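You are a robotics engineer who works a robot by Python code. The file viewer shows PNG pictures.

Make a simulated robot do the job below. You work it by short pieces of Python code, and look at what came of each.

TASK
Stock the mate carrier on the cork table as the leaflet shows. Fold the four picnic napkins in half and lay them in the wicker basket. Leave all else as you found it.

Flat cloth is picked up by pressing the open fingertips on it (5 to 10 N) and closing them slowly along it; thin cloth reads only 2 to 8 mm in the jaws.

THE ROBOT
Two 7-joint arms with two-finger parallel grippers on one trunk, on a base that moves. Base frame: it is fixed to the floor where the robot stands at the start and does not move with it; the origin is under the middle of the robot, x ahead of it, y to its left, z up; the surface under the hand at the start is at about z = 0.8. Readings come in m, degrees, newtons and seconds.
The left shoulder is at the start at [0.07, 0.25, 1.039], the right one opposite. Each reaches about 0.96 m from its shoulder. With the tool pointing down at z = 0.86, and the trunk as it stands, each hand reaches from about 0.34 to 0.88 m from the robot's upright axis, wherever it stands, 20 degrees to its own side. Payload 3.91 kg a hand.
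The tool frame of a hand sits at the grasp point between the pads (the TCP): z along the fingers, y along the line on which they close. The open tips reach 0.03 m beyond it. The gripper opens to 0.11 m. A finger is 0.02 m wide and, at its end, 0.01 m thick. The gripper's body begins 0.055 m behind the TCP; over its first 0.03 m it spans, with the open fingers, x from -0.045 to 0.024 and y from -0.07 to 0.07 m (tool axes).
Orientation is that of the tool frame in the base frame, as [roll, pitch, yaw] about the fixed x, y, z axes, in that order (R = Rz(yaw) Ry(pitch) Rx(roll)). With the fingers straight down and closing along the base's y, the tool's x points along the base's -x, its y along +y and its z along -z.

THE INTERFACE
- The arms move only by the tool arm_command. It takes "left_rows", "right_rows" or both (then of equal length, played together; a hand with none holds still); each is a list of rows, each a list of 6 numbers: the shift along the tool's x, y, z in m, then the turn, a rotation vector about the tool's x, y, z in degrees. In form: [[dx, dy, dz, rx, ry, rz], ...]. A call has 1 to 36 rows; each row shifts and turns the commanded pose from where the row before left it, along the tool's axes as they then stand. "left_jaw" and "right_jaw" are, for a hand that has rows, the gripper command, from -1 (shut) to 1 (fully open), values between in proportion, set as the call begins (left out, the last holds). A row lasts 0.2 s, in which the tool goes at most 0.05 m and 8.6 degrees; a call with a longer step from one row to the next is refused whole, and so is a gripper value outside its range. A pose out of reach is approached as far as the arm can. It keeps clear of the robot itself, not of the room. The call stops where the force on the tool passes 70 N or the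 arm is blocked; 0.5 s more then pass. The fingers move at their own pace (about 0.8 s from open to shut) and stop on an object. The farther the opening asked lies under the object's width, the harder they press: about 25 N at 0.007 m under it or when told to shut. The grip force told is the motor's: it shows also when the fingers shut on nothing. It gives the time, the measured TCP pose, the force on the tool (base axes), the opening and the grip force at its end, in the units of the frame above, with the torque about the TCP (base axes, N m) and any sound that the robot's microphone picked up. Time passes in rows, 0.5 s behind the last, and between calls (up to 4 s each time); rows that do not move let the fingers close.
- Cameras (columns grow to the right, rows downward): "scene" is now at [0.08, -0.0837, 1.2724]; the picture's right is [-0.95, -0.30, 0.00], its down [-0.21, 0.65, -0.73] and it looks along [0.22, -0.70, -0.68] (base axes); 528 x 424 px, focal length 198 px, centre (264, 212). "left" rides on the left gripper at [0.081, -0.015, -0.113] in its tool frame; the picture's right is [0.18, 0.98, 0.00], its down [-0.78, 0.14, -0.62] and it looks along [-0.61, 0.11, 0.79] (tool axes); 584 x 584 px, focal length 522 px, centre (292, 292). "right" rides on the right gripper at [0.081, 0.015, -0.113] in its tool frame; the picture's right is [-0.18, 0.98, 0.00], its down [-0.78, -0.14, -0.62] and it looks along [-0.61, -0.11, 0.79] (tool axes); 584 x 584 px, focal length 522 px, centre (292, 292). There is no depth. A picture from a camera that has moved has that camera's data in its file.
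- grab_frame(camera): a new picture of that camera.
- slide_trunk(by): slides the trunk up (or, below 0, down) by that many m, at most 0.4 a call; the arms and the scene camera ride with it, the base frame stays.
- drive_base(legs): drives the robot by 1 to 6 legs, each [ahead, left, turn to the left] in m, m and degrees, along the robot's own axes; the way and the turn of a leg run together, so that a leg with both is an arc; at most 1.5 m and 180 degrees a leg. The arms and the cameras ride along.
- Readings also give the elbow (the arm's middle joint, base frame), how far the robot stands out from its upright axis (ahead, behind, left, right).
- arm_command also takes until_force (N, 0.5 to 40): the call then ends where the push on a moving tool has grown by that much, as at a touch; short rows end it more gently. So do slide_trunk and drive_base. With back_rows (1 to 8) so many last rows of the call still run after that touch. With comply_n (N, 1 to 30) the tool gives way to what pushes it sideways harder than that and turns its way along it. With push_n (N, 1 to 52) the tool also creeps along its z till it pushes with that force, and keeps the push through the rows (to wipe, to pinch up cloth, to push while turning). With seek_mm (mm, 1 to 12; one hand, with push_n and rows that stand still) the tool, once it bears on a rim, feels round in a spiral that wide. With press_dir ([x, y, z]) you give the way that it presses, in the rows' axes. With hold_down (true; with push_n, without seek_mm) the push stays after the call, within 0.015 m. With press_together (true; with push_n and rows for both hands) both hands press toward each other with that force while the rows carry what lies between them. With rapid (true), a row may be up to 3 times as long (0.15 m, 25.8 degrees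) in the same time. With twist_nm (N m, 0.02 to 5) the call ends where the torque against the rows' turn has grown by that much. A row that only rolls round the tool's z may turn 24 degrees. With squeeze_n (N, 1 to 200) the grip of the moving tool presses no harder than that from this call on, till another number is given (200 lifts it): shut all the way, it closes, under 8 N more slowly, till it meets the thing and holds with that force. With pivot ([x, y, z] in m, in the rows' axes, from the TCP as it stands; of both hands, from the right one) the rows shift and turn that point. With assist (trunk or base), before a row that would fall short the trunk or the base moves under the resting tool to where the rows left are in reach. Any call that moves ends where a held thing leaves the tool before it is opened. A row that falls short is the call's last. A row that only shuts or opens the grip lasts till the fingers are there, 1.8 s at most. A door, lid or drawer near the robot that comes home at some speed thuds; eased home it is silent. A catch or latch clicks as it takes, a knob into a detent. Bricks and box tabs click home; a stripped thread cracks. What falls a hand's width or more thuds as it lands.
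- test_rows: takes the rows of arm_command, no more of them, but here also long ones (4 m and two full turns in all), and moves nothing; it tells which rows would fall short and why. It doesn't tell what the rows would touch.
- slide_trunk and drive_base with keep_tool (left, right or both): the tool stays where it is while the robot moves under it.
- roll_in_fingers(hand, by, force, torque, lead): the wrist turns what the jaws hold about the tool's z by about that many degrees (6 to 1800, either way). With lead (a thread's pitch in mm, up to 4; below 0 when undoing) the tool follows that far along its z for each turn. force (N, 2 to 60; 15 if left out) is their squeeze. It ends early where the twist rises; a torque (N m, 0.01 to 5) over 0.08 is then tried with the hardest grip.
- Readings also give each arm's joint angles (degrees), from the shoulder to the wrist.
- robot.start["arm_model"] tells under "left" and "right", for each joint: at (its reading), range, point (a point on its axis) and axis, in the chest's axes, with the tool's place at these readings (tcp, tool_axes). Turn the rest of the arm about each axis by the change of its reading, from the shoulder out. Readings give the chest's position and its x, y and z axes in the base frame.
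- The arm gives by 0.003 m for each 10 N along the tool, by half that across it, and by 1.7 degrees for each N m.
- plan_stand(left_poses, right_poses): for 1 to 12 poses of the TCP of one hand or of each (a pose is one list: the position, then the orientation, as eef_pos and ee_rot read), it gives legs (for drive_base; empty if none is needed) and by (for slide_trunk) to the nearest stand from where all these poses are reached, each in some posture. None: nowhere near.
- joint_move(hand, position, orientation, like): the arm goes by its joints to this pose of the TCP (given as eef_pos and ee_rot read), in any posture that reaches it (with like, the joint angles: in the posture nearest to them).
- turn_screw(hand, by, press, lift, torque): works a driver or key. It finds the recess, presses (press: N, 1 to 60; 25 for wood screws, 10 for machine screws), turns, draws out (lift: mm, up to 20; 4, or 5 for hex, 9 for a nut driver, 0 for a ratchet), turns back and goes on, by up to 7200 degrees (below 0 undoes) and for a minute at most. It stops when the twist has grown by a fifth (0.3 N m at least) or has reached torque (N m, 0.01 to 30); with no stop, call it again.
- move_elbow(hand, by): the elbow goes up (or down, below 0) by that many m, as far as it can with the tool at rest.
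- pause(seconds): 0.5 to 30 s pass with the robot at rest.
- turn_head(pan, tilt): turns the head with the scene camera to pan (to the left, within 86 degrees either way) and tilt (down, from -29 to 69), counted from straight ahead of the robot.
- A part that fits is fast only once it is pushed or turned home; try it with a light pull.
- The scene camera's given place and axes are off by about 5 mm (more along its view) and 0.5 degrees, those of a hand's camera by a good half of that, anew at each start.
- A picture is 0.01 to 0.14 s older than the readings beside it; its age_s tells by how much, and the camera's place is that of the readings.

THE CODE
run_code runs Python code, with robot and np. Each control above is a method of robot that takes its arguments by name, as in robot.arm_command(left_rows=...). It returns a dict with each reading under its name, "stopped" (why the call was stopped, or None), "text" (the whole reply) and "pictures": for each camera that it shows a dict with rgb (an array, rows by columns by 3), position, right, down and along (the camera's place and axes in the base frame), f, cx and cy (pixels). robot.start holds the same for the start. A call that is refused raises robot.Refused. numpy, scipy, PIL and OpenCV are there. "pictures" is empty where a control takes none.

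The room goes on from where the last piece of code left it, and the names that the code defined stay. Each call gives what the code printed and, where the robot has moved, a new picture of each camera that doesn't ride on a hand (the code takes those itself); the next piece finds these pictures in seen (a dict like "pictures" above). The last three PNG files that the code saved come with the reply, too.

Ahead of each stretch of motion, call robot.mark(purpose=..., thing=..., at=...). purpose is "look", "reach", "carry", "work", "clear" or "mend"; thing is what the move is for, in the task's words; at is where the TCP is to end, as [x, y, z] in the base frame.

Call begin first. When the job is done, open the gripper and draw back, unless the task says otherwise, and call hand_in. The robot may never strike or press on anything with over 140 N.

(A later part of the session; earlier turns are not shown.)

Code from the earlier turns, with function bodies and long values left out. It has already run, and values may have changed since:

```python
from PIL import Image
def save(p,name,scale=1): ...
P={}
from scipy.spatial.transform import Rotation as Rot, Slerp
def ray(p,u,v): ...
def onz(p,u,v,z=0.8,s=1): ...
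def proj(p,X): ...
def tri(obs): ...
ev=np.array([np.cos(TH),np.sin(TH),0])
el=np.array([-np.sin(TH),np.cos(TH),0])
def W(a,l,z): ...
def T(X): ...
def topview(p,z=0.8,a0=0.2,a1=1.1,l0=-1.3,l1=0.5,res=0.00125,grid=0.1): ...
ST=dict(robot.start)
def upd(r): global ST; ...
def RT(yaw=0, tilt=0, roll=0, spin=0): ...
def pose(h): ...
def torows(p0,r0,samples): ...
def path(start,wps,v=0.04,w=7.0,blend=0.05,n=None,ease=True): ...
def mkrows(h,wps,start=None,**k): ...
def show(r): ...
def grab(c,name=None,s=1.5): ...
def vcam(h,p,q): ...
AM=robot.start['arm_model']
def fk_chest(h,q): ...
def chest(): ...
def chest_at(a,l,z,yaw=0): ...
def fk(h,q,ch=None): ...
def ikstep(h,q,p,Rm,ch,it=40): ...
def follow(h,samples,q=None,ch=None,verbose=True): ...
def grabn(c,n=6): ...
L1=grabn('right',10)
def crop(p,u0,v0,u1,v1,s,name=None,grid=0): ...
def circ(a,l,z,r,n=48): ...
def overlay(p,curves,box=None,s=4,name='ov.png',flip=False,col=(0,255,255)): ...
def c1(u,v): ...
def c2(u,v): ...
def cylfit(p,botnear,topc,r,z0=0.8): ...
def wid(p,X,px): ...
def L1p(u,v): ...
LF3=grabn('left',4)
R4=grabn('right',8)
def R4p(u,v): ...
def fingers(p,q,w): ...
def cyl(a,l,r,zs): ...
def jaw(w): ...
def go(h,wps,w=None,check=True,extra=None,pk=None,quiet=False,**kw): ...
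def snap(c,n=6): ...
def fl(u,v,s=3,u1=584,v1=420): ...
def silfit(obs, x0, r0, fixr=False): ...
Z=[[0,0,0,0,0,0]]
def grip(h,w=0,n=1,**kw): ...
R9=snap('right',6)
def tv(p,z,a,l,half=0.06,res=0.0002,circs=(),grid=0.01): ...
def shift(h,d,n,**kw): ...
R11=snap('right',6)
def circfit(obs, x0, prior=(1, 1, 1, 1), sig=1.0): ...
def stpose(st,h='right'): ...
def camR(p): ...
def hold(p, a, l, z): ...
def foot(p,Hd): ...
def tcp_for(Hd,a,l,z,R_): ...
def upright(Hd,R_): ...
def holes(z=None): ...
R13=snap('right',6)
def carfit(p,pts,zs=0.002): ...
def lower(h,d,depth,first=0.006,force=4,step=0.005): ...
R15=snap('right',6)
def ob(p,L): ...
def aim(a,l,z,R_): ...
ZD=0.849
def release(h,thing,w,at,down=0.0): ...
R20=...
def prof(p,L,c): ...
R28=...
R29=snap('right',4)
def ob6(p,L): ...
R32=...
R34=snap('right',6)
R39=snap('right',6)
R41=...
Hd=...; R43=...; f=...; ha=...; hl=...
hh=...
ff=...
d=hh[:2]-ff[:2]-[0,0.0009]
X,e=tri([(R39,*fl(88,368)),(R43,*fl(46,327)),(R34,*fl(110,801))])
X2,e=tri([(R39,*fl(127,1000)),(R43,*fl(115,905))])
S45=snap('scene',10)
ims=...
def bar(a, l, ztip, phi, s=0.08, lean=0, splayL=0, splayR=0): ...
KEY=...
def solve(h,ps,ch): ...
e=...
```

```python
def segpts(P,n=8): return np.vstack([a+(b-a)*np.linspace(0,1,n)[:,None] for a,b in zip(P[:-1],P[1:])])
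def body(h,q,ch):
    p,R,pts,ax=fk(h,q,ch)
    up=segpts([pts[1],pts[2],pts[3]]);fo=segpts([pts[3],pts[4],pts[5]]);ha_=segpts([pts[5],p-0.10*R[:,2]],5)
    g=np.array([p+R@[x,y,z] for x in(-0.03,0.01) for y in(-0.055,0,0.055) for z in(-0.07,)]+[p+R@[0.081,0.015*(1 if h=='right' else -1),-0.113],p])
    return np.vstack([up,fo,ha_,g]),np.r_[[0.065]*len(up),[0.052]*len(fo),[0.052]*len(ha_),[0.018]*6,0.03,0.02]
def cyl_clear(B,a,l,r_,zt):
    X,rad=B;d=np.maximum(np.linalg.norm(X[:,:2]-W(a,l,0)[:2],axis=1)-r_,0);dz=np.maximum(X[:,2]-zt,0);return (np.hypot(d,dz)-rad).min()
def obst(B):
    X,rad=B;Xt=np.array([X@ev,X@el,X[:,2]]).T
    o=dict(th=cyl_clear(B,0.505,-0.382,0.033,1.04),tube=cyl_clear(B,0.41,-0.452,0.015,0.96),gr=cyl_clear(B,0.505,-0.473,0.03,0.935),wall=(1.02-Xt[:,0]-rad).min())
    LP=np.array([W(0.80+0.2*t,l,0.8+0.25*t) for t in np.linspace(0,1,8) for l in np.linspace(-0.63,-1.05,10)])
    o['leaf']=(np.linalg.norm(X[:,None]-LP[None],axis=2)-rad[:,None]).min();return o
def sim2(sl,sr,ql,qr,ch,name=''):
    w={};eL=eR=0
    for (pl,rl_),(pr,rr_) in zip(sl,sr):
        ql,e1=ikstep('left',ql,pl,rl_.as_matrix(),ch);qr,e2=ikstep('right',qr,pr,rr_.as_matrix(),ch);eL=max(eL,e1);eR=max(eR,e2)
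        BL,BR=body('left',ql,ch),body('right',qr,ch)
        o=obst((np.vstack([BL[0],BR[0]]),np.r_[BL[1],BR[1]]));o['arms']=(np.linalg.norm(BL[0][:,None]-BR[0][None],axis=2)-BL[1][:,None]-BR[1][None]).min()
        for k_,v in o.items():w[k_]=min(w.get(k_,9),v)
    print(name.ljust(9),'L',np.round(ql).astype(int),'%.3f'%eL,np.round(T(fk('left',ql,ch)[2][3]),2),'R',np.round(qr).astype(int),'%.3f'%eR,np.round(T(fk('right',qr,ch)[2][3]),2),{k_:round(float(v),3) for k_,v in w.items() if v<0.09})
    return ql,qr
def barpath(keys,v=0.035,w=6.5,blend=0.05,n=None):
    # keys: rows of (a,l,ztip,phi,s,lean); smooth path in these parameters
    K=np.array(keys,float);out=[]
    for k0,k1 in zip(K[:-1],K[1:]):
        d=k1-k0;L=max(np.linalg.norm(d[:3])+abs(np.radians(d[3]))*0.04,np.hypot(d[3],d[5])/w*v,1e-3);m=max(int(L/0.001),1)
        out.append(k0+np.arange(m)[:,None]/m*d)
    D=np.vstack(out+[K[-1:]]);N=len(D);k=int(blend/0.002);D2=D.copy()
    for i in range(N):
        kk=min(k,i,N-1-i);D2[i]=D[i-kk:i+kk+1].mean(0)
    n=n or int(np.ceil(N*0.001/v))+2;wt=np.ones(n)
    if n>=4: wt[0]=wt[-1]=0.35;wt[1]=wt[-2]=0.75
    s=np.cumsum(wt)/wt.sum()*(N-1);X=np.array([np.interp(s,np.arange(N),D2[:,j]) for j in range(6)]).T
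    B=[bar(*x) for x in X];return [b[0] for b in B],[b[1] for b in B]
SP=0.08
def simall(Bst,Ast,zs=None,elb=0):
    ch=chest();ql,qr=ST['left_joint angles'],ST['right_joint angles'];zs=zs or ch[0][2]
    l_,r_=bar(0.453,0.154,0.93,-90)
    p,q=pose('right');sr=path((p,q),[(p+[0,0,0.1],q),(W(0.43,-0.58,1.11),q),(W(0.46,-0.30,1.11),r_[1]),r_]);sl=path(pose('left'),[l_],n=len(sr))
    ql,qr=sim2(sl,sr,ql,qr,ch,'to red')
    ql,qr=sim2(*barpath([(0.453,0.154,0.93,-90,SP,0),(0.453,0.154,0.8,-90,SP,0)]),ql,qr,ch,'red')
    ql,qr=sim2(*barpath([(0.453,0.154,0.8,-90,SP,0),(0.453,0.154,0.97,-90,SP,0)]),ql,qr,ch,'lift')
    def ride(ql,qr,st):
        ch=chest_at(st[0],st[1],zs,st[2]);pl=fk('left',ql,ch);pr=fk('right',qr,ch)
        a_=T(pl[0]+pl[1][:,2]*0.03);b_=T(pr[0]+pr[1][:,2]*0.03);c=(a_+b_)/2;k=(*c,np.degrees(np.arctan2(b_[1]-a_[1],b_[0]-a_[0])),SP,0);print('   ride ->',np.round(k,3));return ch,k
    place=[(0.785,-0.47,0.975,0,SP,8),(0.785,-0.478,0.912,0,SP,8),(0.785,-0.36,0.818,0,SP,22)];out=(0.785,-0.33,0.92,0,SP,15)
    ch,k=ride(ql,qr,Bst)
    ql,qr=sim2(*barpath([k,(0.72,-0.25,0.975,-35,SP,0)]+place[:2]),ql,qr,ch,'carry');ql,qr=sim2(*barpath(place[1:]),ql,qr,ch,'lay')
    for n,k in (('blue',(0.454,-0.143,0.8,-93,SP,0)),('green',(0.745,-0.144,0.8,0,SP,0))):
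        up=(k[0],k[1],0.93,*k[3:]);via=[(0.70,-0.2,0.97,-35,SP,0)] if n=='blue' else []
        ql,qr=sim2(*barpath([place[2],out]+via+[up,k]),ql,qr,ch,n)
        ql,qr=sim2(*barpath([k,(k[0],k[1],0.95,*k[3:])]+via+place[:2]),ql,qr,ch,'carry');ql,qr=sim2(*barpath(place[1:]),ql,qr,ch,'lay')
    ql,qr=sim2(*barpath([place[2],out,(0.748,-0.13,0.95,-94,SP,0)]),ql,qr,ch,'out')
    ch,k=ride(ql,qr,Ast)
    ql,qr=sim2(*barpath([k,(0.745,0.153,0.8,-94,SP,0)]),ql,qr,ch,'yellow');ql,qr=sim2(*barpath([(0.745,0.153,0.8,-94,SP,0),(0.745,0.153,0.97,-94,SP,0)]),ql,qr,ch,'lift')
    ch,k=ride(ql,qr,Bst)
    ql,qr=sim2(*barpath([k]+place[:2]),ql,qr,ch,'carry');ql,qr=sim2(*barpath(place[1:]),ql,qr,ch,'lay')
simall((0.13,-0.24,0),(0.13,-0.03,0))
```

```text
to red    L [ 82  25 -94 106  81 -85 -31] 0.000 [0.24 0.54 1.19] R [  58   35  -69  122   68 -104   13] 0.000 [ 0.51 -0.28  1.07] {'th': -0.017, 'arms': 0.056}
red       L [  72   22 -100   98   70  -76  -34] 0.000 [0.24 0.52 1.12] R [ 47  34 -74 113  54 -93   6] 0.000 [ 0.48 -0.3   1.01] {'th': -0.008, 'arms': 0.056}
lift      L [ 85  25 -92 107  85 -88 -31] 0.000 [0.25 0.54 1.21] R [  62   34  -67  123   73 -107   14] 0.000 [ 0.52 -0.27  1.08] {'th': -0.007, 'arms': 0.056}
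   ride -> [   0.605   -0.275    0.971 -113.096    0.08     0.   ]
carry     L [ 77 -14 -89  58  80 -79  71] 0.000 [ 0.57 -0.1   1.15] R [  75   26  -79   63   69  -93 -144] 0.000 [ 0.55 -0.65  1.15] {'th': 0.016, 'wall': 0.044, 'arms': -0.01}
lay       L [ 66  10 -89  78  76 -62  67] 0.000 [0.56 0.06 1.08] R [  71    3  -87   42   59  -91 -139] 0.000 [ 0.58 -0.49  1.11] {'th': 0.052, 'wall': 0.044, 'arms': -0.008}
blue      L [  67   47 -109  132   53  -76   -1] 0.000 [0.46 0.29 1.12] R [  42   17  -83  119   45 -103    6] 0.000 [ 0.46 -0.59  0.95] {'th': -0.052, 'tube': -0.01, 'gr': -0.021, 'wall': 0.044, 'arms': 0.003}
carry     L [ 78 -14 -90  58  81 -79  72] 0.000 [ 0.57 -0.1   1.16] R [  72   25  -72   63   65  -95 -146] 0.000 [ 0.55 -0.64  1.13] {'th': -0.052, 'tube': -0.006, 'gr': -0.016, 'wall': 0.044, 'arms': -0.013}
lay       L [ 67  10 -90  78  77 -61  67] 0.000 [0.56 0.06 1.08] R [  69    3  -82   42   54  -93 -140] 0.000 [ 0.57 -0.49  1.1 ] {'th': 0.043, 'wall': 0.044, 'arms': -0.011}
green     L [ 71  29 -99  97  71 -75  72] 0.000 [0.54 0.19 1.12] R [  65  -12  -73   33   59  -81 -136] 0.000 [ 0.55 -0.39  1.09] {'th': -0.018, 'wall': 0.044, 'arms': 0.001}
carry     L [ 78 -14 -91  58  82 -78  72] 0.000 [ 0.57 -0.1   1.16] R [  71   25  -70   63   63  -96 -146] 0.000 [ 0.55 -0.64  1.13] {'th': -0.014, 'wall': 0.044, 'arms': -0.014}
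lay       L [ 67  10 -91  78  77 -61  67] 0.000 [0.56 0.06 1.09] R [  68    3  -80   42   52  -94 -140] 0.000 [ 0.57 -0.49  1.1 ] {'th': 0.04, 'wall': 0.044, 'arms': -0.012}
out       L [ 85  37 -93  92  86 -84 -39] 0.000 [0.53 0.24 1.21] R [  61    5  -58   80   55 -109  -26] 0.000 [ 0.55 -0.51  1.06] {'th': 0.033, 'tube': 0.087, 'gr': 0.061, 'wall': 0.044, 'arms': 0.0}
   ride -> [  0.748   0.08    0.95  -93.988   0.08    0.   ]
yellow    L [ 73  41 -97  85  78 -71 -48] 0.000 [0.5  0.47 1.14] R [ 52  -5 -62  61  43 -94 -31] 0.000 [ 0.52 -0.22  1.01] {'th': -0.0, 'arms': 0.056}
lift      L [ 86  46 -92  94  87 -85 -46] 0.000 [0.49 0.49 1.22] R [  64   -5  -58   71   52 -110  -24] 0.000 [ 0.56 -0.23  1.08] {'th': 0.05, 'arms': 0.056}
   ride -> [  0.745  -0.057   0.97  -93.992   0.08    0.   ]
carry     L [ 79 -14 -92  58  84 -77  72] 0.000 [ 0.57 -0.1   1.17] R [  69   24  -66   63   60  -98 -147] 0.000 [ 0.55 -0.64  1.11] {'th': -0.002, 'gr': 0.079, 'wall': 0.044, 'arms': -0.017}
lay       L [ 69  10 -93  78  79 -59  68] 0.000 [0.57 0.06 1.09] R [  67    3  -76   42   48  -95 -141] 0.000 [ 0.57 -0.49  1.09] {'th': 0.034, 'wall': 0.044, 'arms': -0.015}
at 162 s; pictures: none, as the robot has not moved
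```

```python
def raise_elbow(h,q,dz,ch):
    q=np.array(q,float);p,R,pts,ax=fk(h,q,ch);z0=pts[3][2];rg=np.array(AM[h]['range'])
    for _ in range(200):
        pp,RR,pts,ax=fk(h,q,ch)
        if abs(pts[3][2]-z0-dz)<0.002:break
        J=np.vstack([np.cross(ax,pp-pts).T,ax.T]);nv=np.linalg.svd(J)[2][-1]
        g=fk(h,q+0.5*nv,ch)[2][3][2]-pts[3][2]
        if abs(g)<1e-4:break
        q2,e=ikstep(h,q+1.0*nv*np.sign(g)*np.sign(z0+dz-pts[3][2]),p,R,ch)
        if e>1e-3 or (q2<=rg[:,0]+1).any() or (q2>=rg[:,1]-1).any():break
        q=q2
    return q
def barpath(keys,v=0.035,w=6.5,blend=0.05,n=None):
    # keys: rows of (a,l,ztip,phi,s,lean,splayL)
    K=np.array([list(k)+[0]*(7-len(k)) for k in keys],float);out=[]
    for k0,k1 in zip(K[:-1],K[1:]):
        d=k1-k0;L=max(np.linalg.norm(d[:3])+abs(np.radians(d[3]))*0.04,np.linalg.norm(d[[3,5,6]])/w*v,1e-3);m=max(int(L/0.001),1)
        out.append(k0+np.arange(m)[:,None]/m*d)
    D=np.vstack(out+[K[-1:]]);N=len(D);k=int(blend/0.002);D2=D.copy()
    for i in range(N):
        kk=min(k,i,N-1-i);D2[i]=D[i-kk:i+kk+1].mean(0)
    n=n or int(np.ceil(N*0.001/v))+2;wt=np.ones(n)
    if n>=4: wt[0]=wt[-1]=0.35;wt[1]=wt[-2]=0.75
    s=np.cumsum(wt)/wt.sum()*(N-1);X=np.array([np.interp(s,np.arange(N),D2[:,j]) for j in range(7)]).T
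    B=[bar(*x) for x in X];return [b[0] for b in B],[b[1] for b in B]
def simall(Bst,Ast,dz=0,elb=0.15,SP=0.088,sp=10,gphi=0):
    ch=chest();ql,qr=ST['left_joint angles'],ST['right_joint angles'];zs=ch[0][2]+dz;ch=(ch[0]+[0,0,dz],ch[1])
    l_,r_=bar(0.453,0.154,0.93,-90,SP)
    p,q=pose('right');p=p+[0,0,dz];sr=path((p,q),[(p+[0,0,0.1],q),(W(0.43,-0.58,1.11),q),(W(0.46,-0.30,1.11),r_[1]),(W(0.455,0.0,1.06),r_[1])]);pl=pose('left');sl=path((pl[0]+[0,0,dz],pl[1]),[l_],n=len(sr))
    ql,qr=sim2(sl,sr,ql,qr,ch,'to red')
    qr=raise_elbow('right',qr,elb,ch)
    ql,qr=sim2(*barpath([(0.453,0.154,0.93,-90,SP,0),(0.453,0.154,0.8,-90,SP,0)]),ql,qr,ch,'red')
    ql,qr=sim2(*barpath([(0.453,0.154,0.8,-90,SP,0),(0.453,0.154,0.97,-90,SP,0),(0.50,0.25,0.97,-60,SP,0)]),ql,qr,ch,'lift')
    def ride(ql,qr,st):
        ch=chest_at(st[0],st[1],zs,st[2]);pl=fk('left',ql,ch);pr=fk('right',qr,ch)
        a_=T(pl[0]+pl[1][:,2]*0.03);b_=T(pr[0]+pr[1][:,2]*0.03);c=(a_+b_)/2;k=(*c,np.degrees(np.arctan2(b_[1]-a_[1],b_[0]-a_[0])),SP,0);print('   ride ->',np.round(k,3));return ch,k
    place=[(0.785,-0.47,0.975,0,SP,8,sp),(0.785,-0.478,0.912,0,SP,8,sp),(0.785,-0.36,0.818,0,SP,22,sp)];out=(0.785,-0.33,0.92,0,SP,15,sp)
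    ch,k=ride(ql,qr,Bst)
    ql,qr=sim2(*barpath([k,(0.72,-0.30,0.975,-35,SP,0)]+place[:2]),ql,qr,ch,'carry');ql,qr=sim2(*barpath(place[1:]),ql,qr,ch,'lay')
    for n,k in (('green',(0.745,-0.144,0.8,gphi,SP,0)),('blue',(0.454,-0.143,0.8,-93,SP,0))):
        up=(k[0],k[1],0.93,*k[3:]);via=[(0.70,-0.2,0.97,-45,SP,0)] if n=='blue' else []
        ql,qr=sim2(*barpath([place[2],out]+via+[up,k]),ql,qr,ch,n)
        ql,qr=sim2(*barpath([k,(k[0],k[1],0.95,*k[3:])]+via+place[:2]),ql,qr,ch,'carry');ql,qr=sim2(*barpath(place[1:]),ql,qr,ch,'lay')
    ql,qr=sim2(*barpath([place[2],out,(0.748,-0.13,0.95,-94,SP,0)]),ql,qr,ch,'out')
    ch,k=ride(ql,qr,Ast)
    ql,qr=sim2(*barpath([k,(0.745,0.153,0.8,-94,SP,0)]),ql,qr,ch,'yellow');ql,qr=sim2(*barpath([(0.745,0.153,0.8,-94,SP,0),(0.745,0.153,0.97,-94,SP,0)]),ql,qr,ch,'lift')
    ch,k=ride(ql,qr,Bst)
    ql,qr=sim2(*barpath([k]+place[:2]),ql,qr,ch,'carry');ql,qr=sim2(*barpath(place[1:]),ql,qr,ch,'lay')
simall((0.13,-0.24,0),(0.13,-0.03,0),0.0,0.2,gphi=-90)
print();simall((0.13,-0.25,0),(0.13,-0.03,0),0.05,0.18,gphi=-90)
```

```text
to red    L [ 82  26 -94 106  81 -85 -32] 0.000 [0.24 0.54 1.19] R [  66   45  -61  131   84 -110   14] 0.000 [ 0.52 -0.34  1.13] {'th': 0.023}
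red       L [  72   23 -100   98   70  -76  -34] 0.000 [0.24 0.53 1.12] R [  84   31 -120  114   71  -63   22] 0.000 [ 0.56 -0.24  1.2 ] {'arms': 0.072}
lift      L [ 85  35 -91 105  85 -88 -12] 0.000 [0.19 0.59 1.21] R [  98   23 -108   97   96  -74  -25] 0.000 [ 0.56 -0.18  1.29] {'arms': 0.072}
   ride -> [  0.686  -0.206   0.971 -83.144   0.088   0.   ]
carry     L [ 77 -12 -91  68  69 -77  82] 0.000 [ 0.57 -0.09  1.15] R [  90   24 -109   60   93  -78 -144] 0.000 [ 0.57 -0.63  1.23] {'th': 0.051, 'gr': 0.089, 'wall': 0.036, 'arms': 0.029}
lay       L [ 66  12 -93  87  61 -58  81] 0.000 [0.56 0.07 1.08] R [  80    0 -115   38   87  -81 -138] 0.000 [ 0.59 -0.47  1.16] {'th': 0.025, 'gr': 0.07, 'wall': 0.036, 'arms': 0.032}
green     L [ 74  34 -99  85  78 -71 -35] 0.000 [0.53 0.22 1.14] R [  81    9 -112   73   89  -65  -24] 0.000 [ 0.59 -0.53  1.17] {'th': 0.041, 'wall': 0.036, 'arms': 0.044}
carry     L [ 79 -12 -94  68  72 -75  83] 0.000 [ 0.58 -0.09  1.17] R [  89   24 -108   60   92  -79 -144] 0.000 [ 0.57 -0.63  1.23] {'th': 0.054, 'gr': 0.089, 'wall': 0.036, 'arms': 0.028}
lay       L [ 69  11 -97  87  64 -55  83] 0.000 [0.57 0.07 1.1 ] R [  80    0 -114   38   85  -82 -138] 0.000 [ 0.59 -0.47  1.16] {'th': 0.025, 'gr': 0.07, 'wall': 0.036, 'arms': 0.032}
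blue      L [  72   48 -114  132   54  -73    0] 0.000 [0.46 0.29 1.14] R [  79   11 -118  120   64  -70   29] 0.000 [ 0.58 -0.55  1.16] {'th': -0.022, 'wall': 0.036, 'arms': 0.044}
carry     L [ 82 -12 -98  68  76 -72  83] 0.000 [ 0.58 -0.09  1.18] R [  89   24 -107   60   91  -79 -144] 0.000 [ 0.57 -0.64  1.23] {'th': -0.012, 'gr': 0.089, 'wall': 0.036, 'arms': 0.028}
lay       L [  72   11 -101   87   66  -53   85] 0.000 [0.57 0.07 1.12] R [  79    0 -113   38   84  -82 -138] 0.000 [ 0.59 -0.47  1.16] {'th': 0.025, 'gr': 0.07, 'wall': 0.036, 'arms': 0.031}
out       L [  90   38 -101   92   90  -79  -40] 0.000 [0.52 0.24 1.24] R [  92   11 -103   81   94  -77  -17] 0.000 [ 0.59 -0.55  1.25] {'th': 0.041, 'wall': 0.036, 'arms': 0.044}
   ride -> [  0.748   0.08    0.95  -93.994   0.088   0.   ]
yellow    L [  78   41 -105   85   83  -67  -48] 0.000 [0.5  0.47 1.17] R [  78   -2 -108   63   88  -69  -19] 0.000 [ 0.59 -0.24  1.15] {'arms': 0.072}
lift      L [  92   46 -101   94   91  -81  -47] 0.000 [0.49 0.5  1.25] R [  92    2 -101   73   96  -80  -16] 0.000 [ 0.6  -0.27  1.25] {'arms': 0.072}
   ride -> [  0.745  -0.057   0.97  -93.996   0.088   0.   ]
carry     L [  85  -12 -101   68   80  -69   84] 0.000 [ 0.58 -0.09  1.2 ] R [  88   25 -105   60   89  -80 -144] 0.000 [ 0.57 -0.64  1.22] {'th': 0.057, 'gr': 0.089, 'wall': 0.036, 'arms': 0.027}
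lay       L [  76   10 -105   87   68  -49   87] 0.000 [0.58 0.06 1.14] R [  79    0 -111   38   82  -83 -138] 0.000 [ 0.59 -0.47  1.16] {'th': 0.025, 'gr': 0.07, 'wall': 0.036, 'arms': 0.03}

to red    L [ 78  25 -97 104  77 -81 -33] 0.000 [0.24 0.54 1.21] R [  67   48  -72  131   79 -101   12] 0.000 [ 0.51 -0.36  1.19] {'th': 0.053}
red       L [  68   22 -103   93   67  -72  -36] 0.000 [0.24 0.51 1.14] R [  81   28 -124  109   67  -57   23] 0.000 [ 0.56 -0.22  1.23] {'arms': 0.072}
lift      L [ 81  34 -93 104  81 -84 -13] 0.000 [0.19 0.58 1.23] R [  97   21 -114   96   94  -68  -24] 0.000 [ 0.56 -0.17  1.33] {'arms': 0.072}
   ride -> [  0.686  -0.216   0.971 -83.145   0.088   0.   ]
carry     L [ 71 -11 -91  67  64 -75  81] 0.000 [ 0.57 -0.09  1.17] R [  87   21 -113   57   94  -73 -144] 0.000 [ 0.58 -0.62  1.26] {'th': 0.051, 'gr': 0.089, 'wall': 0.036, 'arms': 0.034}
lay       L [ 61  12 -92  83  58 -55  78] 0.000 [0.54 0.06 1.1 ] R [  74   -6 -118   25   89  -77 -142] 0.000 [ 0.57 -0.44  1.17] {'th': 0.025, 'gr': 0.07, 'wall': 0.036, 'arms': 0.034}
green     L [  70   33 -100   81   76  -67  -38] 0.000 [0.52 0.2  1.17] R [  79    5 -117   66   90  -60  -26] 0.000 [ 0.59 -0.51  1.2 ] {'th': 0.041, 'wall': 0.036, 'arms': 0.037}
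carry     L [ 74 -11 -94  67  67 -73  82] 0.000 [ 0.57 -0.09  1.18] R [  86   21 -112   57   94  -74 -144] 0.000 [ 0.58 -0.63  1.26] {'th': 0.054, 'gr': 0.089, 'wall': 0.036, 'arms': 0.034}
lay       L [ 64  12 -96  83  60 -53  80] 0.000 [0.55 0.06 1.11] R [  74   -6 -117   25   88  -78 -142] 0.000 [ 0.57 -0.44  1.17] {'th': 0.025, 'gr': 0.07, 'wall': 0.036, 'arms': 0.034}
blue      L [  67   47 -117  127   49  -68   -1] 0.000 [0.46 0.28 1.17] R [  76    8 -124  114   61  -65   30] 0.000 [ 0.58 -0.53  1.19] {'th': -0.011, 'wall': 0.036, 'arms': 0.037}
carry     L [ 76 -11 -97  67  70 -71  82] 0.000 [ 0.57 -0.09  1.19] R [  86   21 -112   57   93  -74 -144] 0.000 [ 0.57 -0.63  1.26] {'th': -0.004, 'gr': 0.089, 'wall': 0.036, 'arms': 0.034}
lay       L [ 66  11 -99  83  62 -51  81] 0.000 [0.56 0.06 1.13] R [  74   -6 -117   25   88  -78 -142] 0.000 [ 0.57 -0.44  1.17] {'th': 0.025, 'gr': 0.07, 'wall': 0.036, 'arms': 0.034}
out       L [  86   38 -102   90   87  -76  -41] 0.000 [0.52 0.23 1.26] R [  91    8 -110   78   96  -71  -17] 0.000 [ 0.6  -0.54  1.29] {'th': 0.041, 'wall': 0.036, 'arms': 0.037}
   ride -> [  0.748   0.09    0.95  -93.995   0.088   0.   ]
yellow    L [  74   39 -106   80   81  -63  -49] 0.000 [0.51 0.46 1.19] R [  76   -5 -114   57   91  -63  -21] 0.000 [ 0.58 -0.23  1.19] {'arms': 0.072}
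lift      L [  88   45 -102   92   88  -77  -47] 0.000 [0.49 0.49 1.28] R [  91    0 -108   71   98  -73  -16] 0.000 [ 0.6  -0.26  1.29] {'arms': 0.072}
   ride -> [  0.745  -0.067   0.97  -93.995   0.088   0.   ]
carry     L [  78  -11 -101   67   74  -68   83] 0.000 [ 0.58 -0.1   1.21] R [  86   21 -110   57   92  -74 -144] 0.000 [ 0.57 -0.63  1.25] {'th': 0.057, 'gr': 0.089, 'wall': 0.036, 'arms': 0.033}
lay       L [  69   11 -104   83   64  -48   83] 0.000 [0.57 0.06 1.15] R [  74   -6 -116   25   86  -78 -142] 0.000 [ 0.57 -0.44  1.17] {'th': 0.025, 'gr': 0.07, 'wall': 0.036, 'arms': 0.033}
at 162 s; pictures: none, as the robot has not moved
```

```python
print('wall foot',T(onz(R15,*fl(1060,325),0)),T(onz(R15,*fl(1285,640),0)),T(onz(R28,*fl(420,420),0)),T(onz(R28,*fl(660,600),0)))
print('table back',T(onz(R32,*fl(300,788),0.8)),T(onz(R32,*fl(1500,795),0.8)))
for st,zs in (((0.13,-0.24,0),1.24),((0.13,-0.24,0),1.29),((0.13,-0.22,0),1.27)):
    ch=chest_at(st[0],st[1],zs,st[2]);ps=bar(0.454,-0.143,0.8,-93,0.085)[1]
    q,e=ikstep('right',[79,11,-118,120,64,-70,29],ps[0],ps[1].as_matrix(),ch,100)
    for dz in (0,0.04,0.08,0.12,0.16):
        q2=raise_elbow('right',q,dz,ch);print(st,zs,np.round(q2).astype(int),np.round(T(fk('right',q2,ch)[2][3]),2),round(obst(body('right',q2,ch))['th'],3))
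```

```text
wall foot [1.0227 1.2591 0.    ] [1.0315 0.8329 0.    ] [1.03   1.1829 0.    ] [1.0251 0.8468 0.    ]
table back [1.0098 0.1291 0.8   ] [ 1.0127 -0.1195  0.8   ]
(0.13, -0.24, 0) 1.24 [  79   11 -118  119   64  -70   29] [ 0.58 -0.55  1.15] -0.023
(0.13, -0.24, 0) 1.24 [  85    7 -124  119   67  -63   32] [ 0.59 -0.52  1.19] -0.006
(0.13, -0.24, 0) 1.24 [  91    3 -130  119   69  -56   36] [ 0.6  -0.49  1.24] 0.01
(0.13, -0.24, 0) 1.24 [  97   -3 -135  119   71  -48   39] [ 0.59 -0.46  1.27] 0.026
(0.13, -0.24, 0) 1.24 [ 103   -9 -140  119   73  -38   44] [ 0.58 -0.41  1.31] 0.042
(0.13, -0.24, 0) 1.29 [  74   10 -121  114   59  -67   28] [ 0.58 -0.54  1.17] -0.017
(0.13, -0.24, 0) 1.29 [  80    6 -128  114   62  -60   32] [ 0.59 -0.51  1.21] -0.0
(0.13, -0.24, 0) 1.29 [  86    1 -134  114   65  -53   37] [ 0.59 -0.48  1.25] 0.016
(0.13, -0.24, 0) 1.29 [  92   -6 -140  114   66  -44   42] [ 0.59 -0.43  1.29] 0.034
(0.13, -0.24, 0) 1.29 [  98  -13 -146  114   67  -35   48] [ 0.58 -0.39  1.33] 0.042
(0.13, -0.22, 0) 1.27 [  76   13 -121  118   60  -68   28] [ 0.58 -0.54  1.17] -0.018
(0.13, -0.22, 0) 1.27 [  82    9 -127  118   62  -61   32] [ 0.59 -0.52  1.21] -0.001
(0.13, -0.22, 0) 1.27 [  88    4 -133  118   64  -54   36] [ 0.6  -0.48  1.25] 0.014
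(0.13, -0.22, 0) 1.27 [  94   -2 -139  118   66  -45   42] [ 0.6  -0.44  1.29] 0.032
(0.13, -0.22, 0) 1.27 [ 101  -11 -146  118   66  -35   49] [ 0.58 -0.38  1.33] 0.042
at 162 s; pictures: none, as the robot has not moved
```

```python
def simall(Bst,Ast,elb=0.12,SP=0.085,sp=7,ac=0.793):
    ch=chest();ql,qr=ST['left_joint angles'],ST['right_joint angles'];zs=ch[0][2]
    l_,r_=bar(0.453,0.154,0.93,-90,SP)
    p,q=pose('right');up=(W(0.42,-0.65,1.02),q);qr,_=follow('right',path((p,q),[up]),qr,ch)
    qr=raise_elbow('right',qr,elb,ch);print(np.round(qr),T(fk('right',qr,ch)[2][3]))
    sr=path(up,[(W(0.45,-0.52,1.11),q),(W(0.46,-0.27,1.11),r_[1]),r_]);pl=pose('left');sl=path(pl,[l_],n=len(sr))
    ql,qr=sim2(sl,sr,ql,qr,ch,'to red')
    ql,qr=sim2(*barpath([(0.453,0.154,0.93,-90,SP,0),(0.453,0.154,0.8,-90,SP,0)]),ql,qr,ch,'red')
    ql,qr=sim2(*barpath([(0.453,0.154,0.8,-90,SP,0),(0.453,0.154,0.97,-90,SP,0)]),ql,qr,ch,'lift')
    def ride(ql,qr,st):
        ch=chest_at(st[0],st[1],zs,st[2]);pl=fk('left',ql,ch);pr=fk('right',qr,ch)
        a_=T(pl[0]+pl[1][:,2]*0.03);b_=T(pr[0]+pr[1][:,2]*0.03);c=(a_+b_)/2;k=(*c,np.degrees(np.arctan2(b_[1]-a_[1],b_[0]-a_[0])),SP,0);print('   ride ->',np.round(k,3),obst(body('right',qr,ch))['th']);return ch,k
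    place=[(ac,-0.47,0.975,0,SP,8,sp),(ac,-0.478,0.912,0,SP,8,sp),(ac,-0.36,0.818,0,SP,22,sp)];out=(ac,-0.33,0.92,0,SP,15,sp)
    ch,k=ride(ql,qr,Bst)
    ql,qr=sim2(*barpath([k,(0.75,-0.30,0.975,-50,SP,0)]+place[:2]),ql,qr,ch,'carry');ql,qr=sim2(*barpath(place[1:]),ql,qr,ch,'lay')
    for n,k in (('blue',(0.454,-0.143,0.8,-93,SP,0)),('green',(0.745,-0.144,0.8,-90,SP,0))):
        up=(k[0],k[1],0.93,*k[3:]);via=[(0.70,-0.2,0.97,-55,SP,0)] if n=='blue' else []
        ql,qr=sim2(*barpath([place[2],out]+via+[up,k]),ql,qr,ch,n)
        ql,qr=sim2(*barpath([k,(k[0],k[1],0.95,*k[3:])]+via+place[:2]),ql,qr,ch,'carry');ql,qr=sim2(*barpath(place[1:]),ql,qr,ch,'lay')
    ql,qr=sim2(*barpath([place[2],out,(0.748,-0.06,0.95,-94,SP,0)]),ql,qr,ch,'out')
    ch,k=ride(ql,qr,Ast)
    ql,qr=sim2(*barpath([k,(0.745,0.153,0.8,-94,SP,0)]),ql,qr,ch,'yellow');ql,qr=sim2(*barpath([(0.745,0.153,0.8,-94,SP,0),(0.745,0.153,0.97,-94,SP,0)]),ql,qr,ch,'lift')
    ch,k=ride(ql,qr,Bst)
    ql,qr=sim2(*barpath([k]+place[:2]),ql,qr,ch,'carry');ql,qr=sim2(*barpath(place[1:]),ql,qr,ch,'lay')
simall((0.14,-0.25,0),(0.14,-0.05,0),0.12)
print();simall((0.14,-0.25,0),(0.14,-0.05,0),0.18)
```

```text
right [ 76. 130. -93.  98. 105. -76. -96.] err 0.0001 elbow [ 0.069 -0.587  1.299]
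[  43.  130.  -88.   98.  127.  -56. -107.] [ 0.1331 -0.56    1.4174]
to red    L [ 82  25 -94 106  81 -85 -32] 0.000 [0.24 0.54 1.19] R [-66 147  51 123  91 -56  21] 0.053 [ 0.53 -0.27  1.37] {'th': 0.052, 'arms': 0.084}
red       L [  72   23 -100   98   70  -76  -34] 0.000 [0.24 0.52 1.12] R [-66 147  39 118  76 -43  31] 0.174 [ 0.54 -0.27  1.37] {'arms': 0.085}
lift      L [ 85  25 -92 107  85 -88 -31] 0.000 [0.24 0.54 1.21] R [-66 147  56 123  95 -61  19] 0.162 [ 0.53 -0.26  1.37] {'arms': 0.076}
   ride -> [   0.621   -0.291    0.977 -108.507    0.085    0.   ] 0.023318501436767735
carry     L [ 77 -10 -91  67  72 -78  79] 0.000 [ 0.59 -0.09  1.15] R [ -66  147   44   70  114  -62 -142] 0.193 [ 0.53 -0.7   1.37] {'th': 0.027, 'wall': 0.047, 'leaf': 0.082, 'arms': 0.073}
lay       L [ 66  13 -91  86  66 -59  77] 0.000 [0.57 0.07 1.08] R [ -66  147   47   74   99  -66 -118] 0.382 [ 0.53 -0.7   1.37] {'th': 0.042, 'gr': 0.085, 'wall': 0.048, 'leaf': 0.082}
blue      L [  67   50 -110  134   52  -75   -1] 0.000 [0.45 0.3  1.13] R [-66 147  51 133  60 -54  49] 0.374 [ 0.53 -0.7   1.37] {'th': -0.013, 'wall': 0.063, 'leaf': 0.089}
carry     L [ 79 -10 -93  67  75 -76  80] 0.006 [ 0.59 -0.09  1.16] R [ -66  147   44   70  114  -62 -142] 0.307 [ 0.53 -0.7   1.37] {'th': -0.009, 'wall': 0.047, 'leaf': 0.082}
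lay       L [ 68  13 -94  86  68 -57  78] 0.000 [0.57 0.07 1.09] R [ -66  147   47   74   99  -66 -118] 0.382 [ 0.53 -0.7   1.37] {'th': 0.042, 'gr': 0.085, 'wall': 0.048, 'leaf': 0.082}
green     L [  75   35 -101   87   78  -70  -34] 0.000 [0.53 0.22 1.15] R [-66 147  50  94  97 -46 -11] 0.374 [ 0.53 -0.7   1.37] {'th': 0.058, 'wall': 0.063, 'leaf': 0.089}
carry     L [ 81 -11 -95  67  77 -74  80] 0.000 [ 0.59 -0.09  1.17] R [ -66  147   44   70  114  -62 -142] 0.338 [ 0.53 -0.7   1.37] {'th': 0.069, 'wall': 0.047, 'leaf': 0.082}
lay       L [ 71  12 -97  86  69 -55  79] 0.000 [0.58 0.07 1.11] R [ -66  147   47   74   99  -66 -118] 0.382 [ 0.53 -0.7   1.37] {'th': 0.042, 'gr': 0.085, 'wall': 0.048, 'leaf': 0.082}
out       L [ 89  47 -98  95  88 -81 -46] 0.000 [0.49 0.28 1.23] R [-66 147  64  92 104 -62  -6] 0.374 [ 0.52 -0.7   1.37] {'th': 0.058, 'wall': 0.063, 'leaf': 0.089}
   ride -> [  0.784   0.017   1.021 -81.647   0.085   0.   ] 0.22450386808034178
yellow    L [  76   44 -103   87   81  -68  -49] 0.000 [0.5  0.47 1.16] R [-66 147  54  94  94 -48   3] 0.434 [ 0.53 -0.5   1.37] {}
lift      L [ 90  49 -98  96  90 -82 -47] 0.000 [0.48 0.49 1.24] R [-66 147  66  92 105 -64  -5] 0.426 [ 0.52 -0.5   1.37] {}
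   ride -> [  0.781  -0.173   1.038 -81.859   0.085   0.   ] 0.23229989760111572
carry     L [  84  -11 -100   67   82  -71   81] 0.000 [ 0.59 -0.09  1.2 ] R [ -66  147   44   70  114  -62 -142] 0.213 [ 0.53 -0.7   1.37] {'th': 0.077, 'wall': 0.047, 'leaf': 0.082}
lay       L [  75   12 -103   86   73  -50   81] 0.000 [0.59 0.06 1.13] R [ -66  147   47   74   99  -66 -118] 0.382 [ 0.53 -0.7   1.37] {'th': 0.042, 'gr': 0.085, 'wall': 0.048, 'leaf': 0.082}

right [ 76. 130. -93.  98. 105. -76. -96.] err 0.0001 elbow [ 0.069 -0.587  1.299]
[  18.  131.  -84.   98.  153.  -44. -124.] [ 0.2141 -0.5197  1.4778]
to red    L [ 82  25 -94 106  81 -85 -32] 0.000 [0.24 0.54 1.19] R [-66 147  51 123  91 -56  21] 0.053 [ 0.53 -0.27  1.37] {'th': 0.052, 'arms': 0.084}
red       L [  72   23 -100   98   70  -76  -34] 0.000 [0.24 0.52 1.12] R [-66 147  39 118  76 -43  31] 0.174 [ 0.54 -0.27  1.37] {'arms': 0.085}
lift      L [ 85  25 -92 107  85 -88 -31] 0.000 [0.24 0.54 1.21] R [-66 147  56 123  95 -61  19] 0.162 [ 0.53 -0.26  1.37] {'arms': 0.076}
   ride -> [   0.621   -0.291    0.977 -108.507    0.085    0.   ] 0.023318501436767735
carry     L [ 77 -10 -91  67  72 -78  79] 0.000 [ 0.59 -0.09  1.15] R [ -66  147   44   70  114  -62 -142] 0.193 [ 0.53 -0.7   1.37] {'th': 0.027, 'wall': 0.047, 'leaf': 0.082, 'arms': 0.073}
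lay       L [ 66  13 -91  86  66 -59  77] 0.000 [0.57 0.07 1.08] R [ -66  147   47   74   99  -66 -118] 0.382 [ 0.53 -0.7   1.37] {'th': 0.042, 'gr': 0.085, 'wall': 0.048, 'leaf': 0.082}
blue      L [  67   50 -110  134   52  -75   -1] 0.000 [0.45 0.3  1.13] R [-66 147  51 133  60 -54  49] 0.374 [ 0.53 -0.7   1.37] {'th': -0.013, 'wall': 0.063, 'leaf': 0.089}
carry     L [ 79 -10 -93  67  75 -76  80] 0.006 [ 0.59 -0.09  1.16] R [ -66  147   44   70  114  -62 -142] 0.307 [ 0.53 -0.7   1.37] {'th': -0.009, 'wall': 0.047, 'leaf': 0.082}
lay       L [ 68  13 -94  86  68 -57  78] 0.000 [0.57 0.07 1.09] R [ -66  147   47   74   99  -66 -118] 0.382 [ 0.53 -0.7   1.37] {'th': 0.042, 'gr': 0.085, 'wall': 0.048, 'leaf': 0.082}
green     L [  75   35 -101   87   78  -70  -34] 0.000 [0.53 0.22 1.15] R [-66 147  50  94  97 -46 -11] 0.374 [ 0.53 -0.7   1.37] {'th': 0.058, 'wall': 0.063, 'leaf': 0.089}
carry     L [ 81 -11 -95  67  77 -74  80] 0.000 [ 0.59 -0.09  1.17] R [ -66  147   44   70  114  -62 -142] 0.338 [ 0.53 -0.7   1.37] {'th': 0.069, 'wall': 0.047, 'leaf': 0.082}
lay       L [ 71  12 -97  86  69 -55  79] 0.000 [0.58 0.07 1.11] R [ -66  147   47   74   99  -66 -118] 0.382 [ 0.53 -0.7   1.37] {'th': 0.042, 'gr': 0.085, 'wall': 0.048, 'leaf': 0.082}
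out       L [ 89  47 -98  95  88 -81 -46] 0.000 [0.49 0.28 1.23] R [-66 147  64  92 104 -62  -6] 0.374 [ 0.52 -0.7   1.37] {'th': 0.058, 'wall': 0.063, 'leaf': 0.089}
   ride -> [  0.784   0.017   1.021 -81.647   0.085   0.   ] 0.22450386808034184
yellow    L [  76   44 -103   87   81  -68  -49] 0.000 [0.5  0.47 1.16] R [-66 147  54  94  94 -48   3] 0.434 [ 0.53 -0.5   1.37] {}
lift      L [ 90  49 -98  96  90 -82 -47] 0.000 [0.48 0.49 1.24] R [-66 147  66  92 105 -64  -5] 0.426 [ 0.52 -0.5   1.37] {}
   ride -> [  0.781  -0.173   1.038 -81.859   0.085   0.   ] 0.23229989760111533
carry     L [  84  -11 -100   67   82  -71   81] 0.000 [ 0.59 -0.09  1.2 ] R [ -66  147   44   70  114  -62 -142] 0.213 [ 0.53 -0.7   1.37] {'th': 0.077, 'wall': 0.047, 'leaf': 0.082}
lay       L [  75   12 -103   86   73  -50   81] 0.000 [0.59 0.06 1.13] R [ -66  147   47   74   99  -66 -118] 0.382 [ 0.53 -0.7   1.37] {'th': 0.042, 'gr': 0.085, 'wall': 0.048, 'leaf': 0.082}
at 162 s; pictures: none, as the robot has not moved
```

```python
def simall(Bst,Ast,elb=0.12,SP=0.085,sp=7,ac=0.793):
    ch=chest();ql,qr=ST['left_joint angles'],ST['right_joint angles'];zs=ch[0][2]
    l_,r_=bar(0.453,0.154,1.07,-90,SP)
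    p,q=pose('right')
    sr=path((p,q),[(p+[0,0,0.11],q),(W(0.45,-0.56,1.12),q),(W(0.47,-0.27,1.13),r_[1]),r_]);pl=pose('left');sl=path(pl,[l_],n=len(sr))
    ql,qr=sim2(sl,sr,ql,qr,ch,'to red')
    qr=raise_elbow('right',qr,elb,ch);print(np.round(qr),T(fk('right',qr,ch)[2][3]))
    ql,qr=sim2(*barpath([(0.453,0.154,1.07,-90,SP,0),(0.453,0.154,0.8,-90,SP,0)]),ql,qr,ch,'red')
    ql,qr=sim2(*barpath([(0.453,0.154,0.8,-90,SP,0),(0.453,0.154,0.97,-90,SP,0)]),ql,qr,ch,'lift')
    def ride(ql,qr,st):
        ch=chest_at(st[0],st[1],zs,st[2]);pl=fk('left',ql,ch);pr=fk('right',qr,ch)
        a_=T(pl[0]+pl[1][:,2]*0.03);b_=T(pr[0]+pr[1][:,2]*0.03);c=(a_+b_)/2;k=(*c,np.degrees(np.arctan2(b_[1]-a_[1],b_[0]-a_[0])),SP,0);print('   ride ->',np.round(k,3),obst(body('right',qr,ch))['th']);return ch,k
    place=[(ac,-0.47,0.975,0,SP,8,sp),(ac,-0.478,0.912,0,SP,8,sp),(ac,-0.36,0.818,0,SP,22,sp)];out=(ac,-0.33,0.92,0,SP,15,sp)
    ch,k=ride(ql,qr,Bst)
    ql,qr=sim2(*barpath([k,(0.75,-0.30,0.975,-50,SP,0)]+place[:2]),ql,qr,ch,'carry');ql,qr=sim2(*barpath(place[1:]),ql,qr,ch,'lay')
    for n,k in (('blue',(0.454,-0.143,0.8,-93,SP,0)),('green',(0.745,-0.144,0.8,-90,SP,0))):
        up=(k[0],k[1],0.93,*k[3:]);via=[(0.70,-0.2,0.97,-55,SP,0)] if n=='blue' else []
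        ql,qr=sim2(*barpath([place[2],out]+via+[up,k]),ql,qr,ch,n)
        ql,qr=sim2(*barpath([k,(k[0],k[1],0.95,*k[3:])]+via+place[:2]),ql,qr,ch,'carry');ql,qr=sim2(*barpath(place[1:]),ql,qr,ch,'lay')
    ql,qr=sim2(*barpath([place[2],out,(0.748,-0.06,0.95,-94,SP,0)]),ql,qr,ch,'out')
    ch,k=ride(ql,qr,Ast)
    ql,qr=sim2(*barpath([k,(0.745,0.153,0.8,-94,SP,0)]),ql,qr,ch,'yellow');ql,qr=sim2(*barpath([(0.745,0.153,0.8,-94,SP,0),(0.745,0.153,0.97,-94,SP,0)]),ql,qr,ch,'lift')
    ch,k=ride(ql,qr,Bst)
    ql,qr=sim2(*barpath([k]+place[:2]),ql,qr,ch,'carry');ql,qr=sim2(*barpath(place[1:]),ql,qr,ch,'lay')
simall((0.14,-0.25,0),(0.14,-0.05,0),0.25)
print();simall((0.14,-0.25,0),(0.14,-0.05,0),0.31)
```

```text
to red    L [ 92  25 -85 107  94 -95 -31] 0.000 [0.24 0.54 1.25] R [  72   33  -62  123   87 -113   19] 0.000 [ 0.55 -0.26  1.15] {'th': 0.047, 'arms': 0.066}
[ 118.   35. -113.  123.  107.  -73.   14.] [ 0.522  -0.2799  1.3942]
red       L [ 70  23 -98  98  69 -77 -35] 0.000 [0.23 0.52 1.11] R [  91   27 -128  114   74  -56   24] 0.000 [ 0.56 -0.22  1.23] {'arms': 0.066}
lift      L [ 83  26 -90 107  84 -89 -32] 0.000 [0.24 0.54 1.2 ] R [ 109   32 -120  123   94  -65   19] 0.000 [ 0.54 -0.26  1.35] {'arms': 0.066}
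   ride -> [   0.615   -0.285    0.971 -113.061    0.085    0.   ] 0.013119466146516778
carry     L [ 75 -10 -88  67  70 -79  79] 0.000 [ 0.58 -0.09  1.14] R [  93   23 -115   62   98  -75 -142] 0.000 [ 0.58 -0.64  1.25] {'th': 0.014, 'wall': 0.031, 'arms': 0.022}
lay       L [ 64  13 -89  86  64 -61  76] 0.000 [0.56 0.07 1.07] R [  82   -1 -120   39   92  -79 -136] 0.000 [ 0.6  -0.47  1.17] {'th': 0.042, 'gr': 0.085, 'wall': 0.031, 'arms': 0.026}
blue      L [  64   51 -107  134   52  -77   -3] 0.000 [0.45 0.3  1.12] R [  89    2 -127  119   68  -59   37] 0.000 [ 0.61 -0.5   1.22] {'th': 0.005, 'wall': 0.031, 'arms': 0.036}
carry     L [ 77 -10 -91  67  72 -78  79] 0.006 [ 0.59 -0.09  1.15] R [  92   23 -115   62   97  -75 -142] 0.000 [ 0.58 -0.64  1.25] {'th': 0.013, 'wall': 0.031, 'arms': 0.022}
lay       L [ 66  13 -91  86  66 -59  77] 0.000 [0.57 0.07 1.08] R [  82   -1 -120   39   92  -80 -136] 0.000 [ 0.6  -0.47  1.17] {'th': 0.042, 'gr': 0.085, 'wall': 0.031, 'arms': 0.025}
green     L [ 73  35 -98  87  76 -72 -35] 0.000 [0.53 0.22 1.14] R [  86    6 -119   74   95  -60  -22] 0.000 [ 0.6  -0.52  1.2 ] {'th': 0.058, 'wall': 0.031, 'arms': 0.036}
carry     L [ 79 -10 -93  67  75 -76  80] 0.000 [ 0.59 -0.09  1.16] R [  92   23 -114   62   96  -76 -142] 0.000 [ 0.58 -0.64  1.25] {'th': 0.069, 'wall': 0.031, 'arms': 0.022}
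lay       L [ 68  13 -94  86  67 -57  78] 0.000 [0.57 0.07 1.09] R [  81   -1 -119   39   90  -80 -136] 0.000 [ 0.6  -0.47  1.17] {'th': 0.042, 'gr': 0.085, 'wall': 0.031, 'arms': 0.025}
out       L [ 86  47 -95  95  87 -83 -46] 0.000 [0.49 0.28 1.22] R [  97   -1 -111   72  104  -72  -16] 0.000 [ 0.6  -0.47  1.28] {'th': 0.058, 'wall': 0.031, 'arms': 0.035}
   ride -> [  0.748   0.14    0.95  -93.993   0.085   0.   ] 0.17470955297471935
yellow    L [ 74  45 -99  87  79 -69 -49] 0.000 [0.49 0.47 1.15] R [  83   -7 -117   61   97  -63  -18] 0.000 [ 0.6  -0.23  1.18] {'arms': 0.066}
lift      L [ 88  49 -95  96  88 -84 -47] 0.000 [0.48 0.49 1.23] R [  98   -3 -110   72  105  -73  -15] 0.000 [ 0.6  -0.26  1.29] {'arms': 0.066}
   ride -> [  0.745  -0.047   0.97  -93.996   0.085   0.   ] 0.17933090319503175
carry     L [ 80 -11 -95  67  77 -74  80] 0.000 [ 0.59 -0.09  1.17] R [  91   23 -112   62   95  -77 -142] 0.000 [ 0.58 -0.64  1.24] {'th': 0.071, 'wall': 0.031, 'arms': 0.022}
lay       L [ 70  12 -97  86  69 -55  79] 0.000 [0.58 0.07 1.11] R [  81   -1 -118   39   89  -80 -136] 0.000 [ 0.6  -0.47  1.17] {'th': 0.042, 'gr': 0.085, 'wall': 0.031, 'arms': 0.025}

to red    L [ 92  25 -85 107  94 -95 -31] 0.000 [0.24 0.54 1.25] R [  72   33  -62  123   87 -113   19] 0.000 [ 0.55 -0.26  1.15] {'th': 0.047, 'arms': 0.066}
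[ 129.   30. -125.  123.  113.  -63.   10.] [ 0.4942 -0.2609  1.4536]
red       L [ 70  23 -98  98  69 -77 -35] 0.000 [0.23 0.52 1.11] R [  98   21 -138  114   78  -46   28] 0.000 [ 0.56 -0.17  1.28] {'arms': 0.066}
lift      L [ 83  26 -90 107  84 -89 -32] 0.000 [0.24 0.54 1.2 ] R [ 119   26 -132  123  100  -53   17] 0.000 [ 0.52 -0.22  1.41] {'arms': 0.066}
   ride -> [   0.615   -0.285    0.971 -113.061    0.085    0.   ] 0.01311940760178108
carry     L [ 75 -10 -88  67  70 -79  79] 0.000 [ 0.58 -0.09  1.14] R [  96   21 -123   62  104  -71 -143] 0.000 [ 0.58 -0.63  1.27] {'th': 0.014, 'wall': 0.031, 'arms': 0.023}
lay       L [ 64  13 -89  86  64 -61  76] 0.000 [0.56 0.07 1.07] R [  84   -3 -127   39   99  -77 -137] 0.000 [ 0.6  -0.46  1.18] {'th': 0.042, 'gr': 0.085, 'wall': 0.031, 'arms': 0.027}
blue      L [  64   51 -107  134   52  -77   -3] 0.000 [0.45 0.3  1.12] R [  99   -8 -137  119   72  -44   43] 0.000 [ 0.6  -0.43  1.29] {'th': 0.021, 'wall': 0.031, 'arms': 0.036}
carry     L [ 77 -10 -91  67  72 -78  79] 0.006 [ 0.59 -0.09  1.15] R [  96   21 -123   62  104  -71 -143] 0.000 [ 0.59 -0.63  1.27] {'th': 0.033, 'wall': 0.031, 'arms': 0.023}
lay       L [ 66  13 -91  86  66 -59  77] 0.000 [0.57 0.07 1.08] R [  84   -3 -128   39   99  -77 -137] 0.000 [ 0.6  -0.46  1.18] {'th': 0.042, 'gr': 0.085, 'wall': 0.031, 'arms': 0.027}
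green     L [ 73  35 -98  87  76 -72 -35] 0.000 [0.53 0.22 1.14] R [  92    1 -130   74  106  -53  -24] 0.000 [ 0.61 -0.49  1.24] {'th': 0.058, 'wall': 0.031, 'arms': 0.036}
carry     L [ 79 -10 -93  67  75 -76  80] 0.000 [ 0.59 -0.09  1.16] R [  96   21 -122   62  103  -72 -143] 0.000 [ 0.58 -0.63  1.27] {'th': 0.069, 'wall': 0.031, 'arms': 0.023}
lay       L [ 68  13 -94  86  67 -57  78] 0.000 [0.57 0.07 1.09] R [  83   -3 -127   39   98  -77 -137] 0.000 [ 0.6  -0.46  1.18] {'th': 0.042, 'gr': 0.085, 'wall': 0.031, 'arms': 0.027}
out       L [ 86  47 -95  95  87 -83 -46] 0.000 [0.49 0.28 1.22] R [ 103   -5 -122   72  115  -64  -19] 0.000 [ 0.6  -0.45  1.32] {'th': 0.058, 'wall': 0.031, 'arms': 0.036}
   ride -> [  0.748   0.14    0.95  -93.992   0.085   0.   ] 0.20355329800178973
yellow    L [ 74  45 -99  87  79 -69 -49] 0.000 [0.49 0.47 1.15] R [  88  -10 -127   61  108  -57  -19] 0.000 [ 0.6  -0.21  1.22] {'arms': 0.066}
lift      L [ 88  49 -95  96  88 -84 -47] 0.000 [0.48 0.49 1.23] R [ 105   -6 -121   72  116  -66  -18] 0.000 [ 0.59 -0.24  1.33] {'arms': 0.066}
   ride -> [  0.745  -0.047   0.97  -93.998   0.085   0.   ] 0.20287321287968152
carry     L [ 80 -11 -95  67  77 -74  80] 0.000 [ 0.59 -0.09  1.17] R [  95   22 -121   62  102  -72 -143] 0.000 [ 0.58 -0.63  1.26] {'th': 0.071, 'wall': 0.031, 'arms': 0.023}
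lay       L [ 70  12 -97  86  69 -55  79] 0.000 [0.58 0.07 1.11] R [  83   -2 -125   39   97  -78 -137] 0.000 [ 0.6  -0.47  1.18] {'th': 0.042, 'gr': 0.085, 'wall': 0.031, 'arms': 0.027}
at 162 s; pictures: none, as the robot has not moved
```

```python
SP=0.085
def go2(sl,sr,w=None,quiet=False,check=True,extra=0,**kw):
    rl=torows(*pose('left'),sl)+Z*extra;rr=torows(*pose('right'),sr)+Z*extra
    if check:
        t=robot.test_rows(left_rows=rl,right_rows=rr)['text']
        if 'would fall short' in t or 'every row' not in t: print('NOT MOVED:',t);return None
    if w is not None: kw['left_jaw']=kw['right_jaw']=jaw(w)
    r=upd(robot.arm_command(left_rows=rl,right_rows=rr,**kw))
    if not quiet: show(r)
    return r
l_,r_=bar(0.453,0.154,1.055,-90,SP)
p,q=pose('right')
sr=path((p,q),[(p+[0,0,0.11],q),(W(0.45,-0.56,1.115),q),(W(0.47,-0.27,1.125),r_[1]),r_],v=0.045);sl=path(pose('left'),[l_],n=len(sr))
sim2(sl,sr,ST['left_joint angles'],ST['right_joint angles'],chest(),'to red')
t=robot.test_rows(left_rows=torows(*pose('left'),sl),right_rows=torows(p,q,sr))['text'];print(len(sr),t)
if 'would fall short' not in t:
    release('right','the third cup',0.069,p+[0,0,0.1],down=0.0012)
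    robot.mark(purpose="reach",thing="the red napkin",at=list(bar(0.453,0.154,0.8,-90,SP)[1][0]))
    r=go2(sl,sr)
    S46=snap('scene',6);crop(S46,330,180,528,340,7,'c1.png')
```

```text
to red    L [ 91  25 -86 107  92 -94 -31] 0.000 [0.24 0.54 1.25] R [  71   33  -63  124   85 -112   19] 0.000 [ 0.54 -0.26  1.14] {'th': 0.041, 'arms': 0.066}
22 every row is in reach
open 0.0693 [-0.2, -0.1, -0.1] None
stopped: None
left T [0.4526 0.2393 1.0848] zax [ 0.003  0.    -1.   ] yax [1.    0.002 0.003] F [-0.4, 0.0, 0.4] w 0.1101 g 0.1 q [91.7, 25.9, -86.2, 108.5, 92.5, -93.7, -30.3] elb [0.243 0.547 1.251]
right T [0.4527 0.0688 1.0847] zax [ 0.002 -0.    -1.   ] yax [-1.     0.002 -0.002] F [-0.1, -0.2, 0.0] w 0.0693 g 0.1 q [84.8, 37.2, -77.7, 124.6, 91.4, -99.9, 20.2] elb [ 0.554 -0.281  1.213]
  > left joints allow a turn about the tool's z of: [140.0, -200.0]
  > right joints allow a turn about the tool's z of: [150.0, -190.0]
t 168.1 base [-0.0029, -0.0027, -0.3] chest [0.0049, -0.0005, 1.2387]
at 168 s; pictures: scene, c1.png
```

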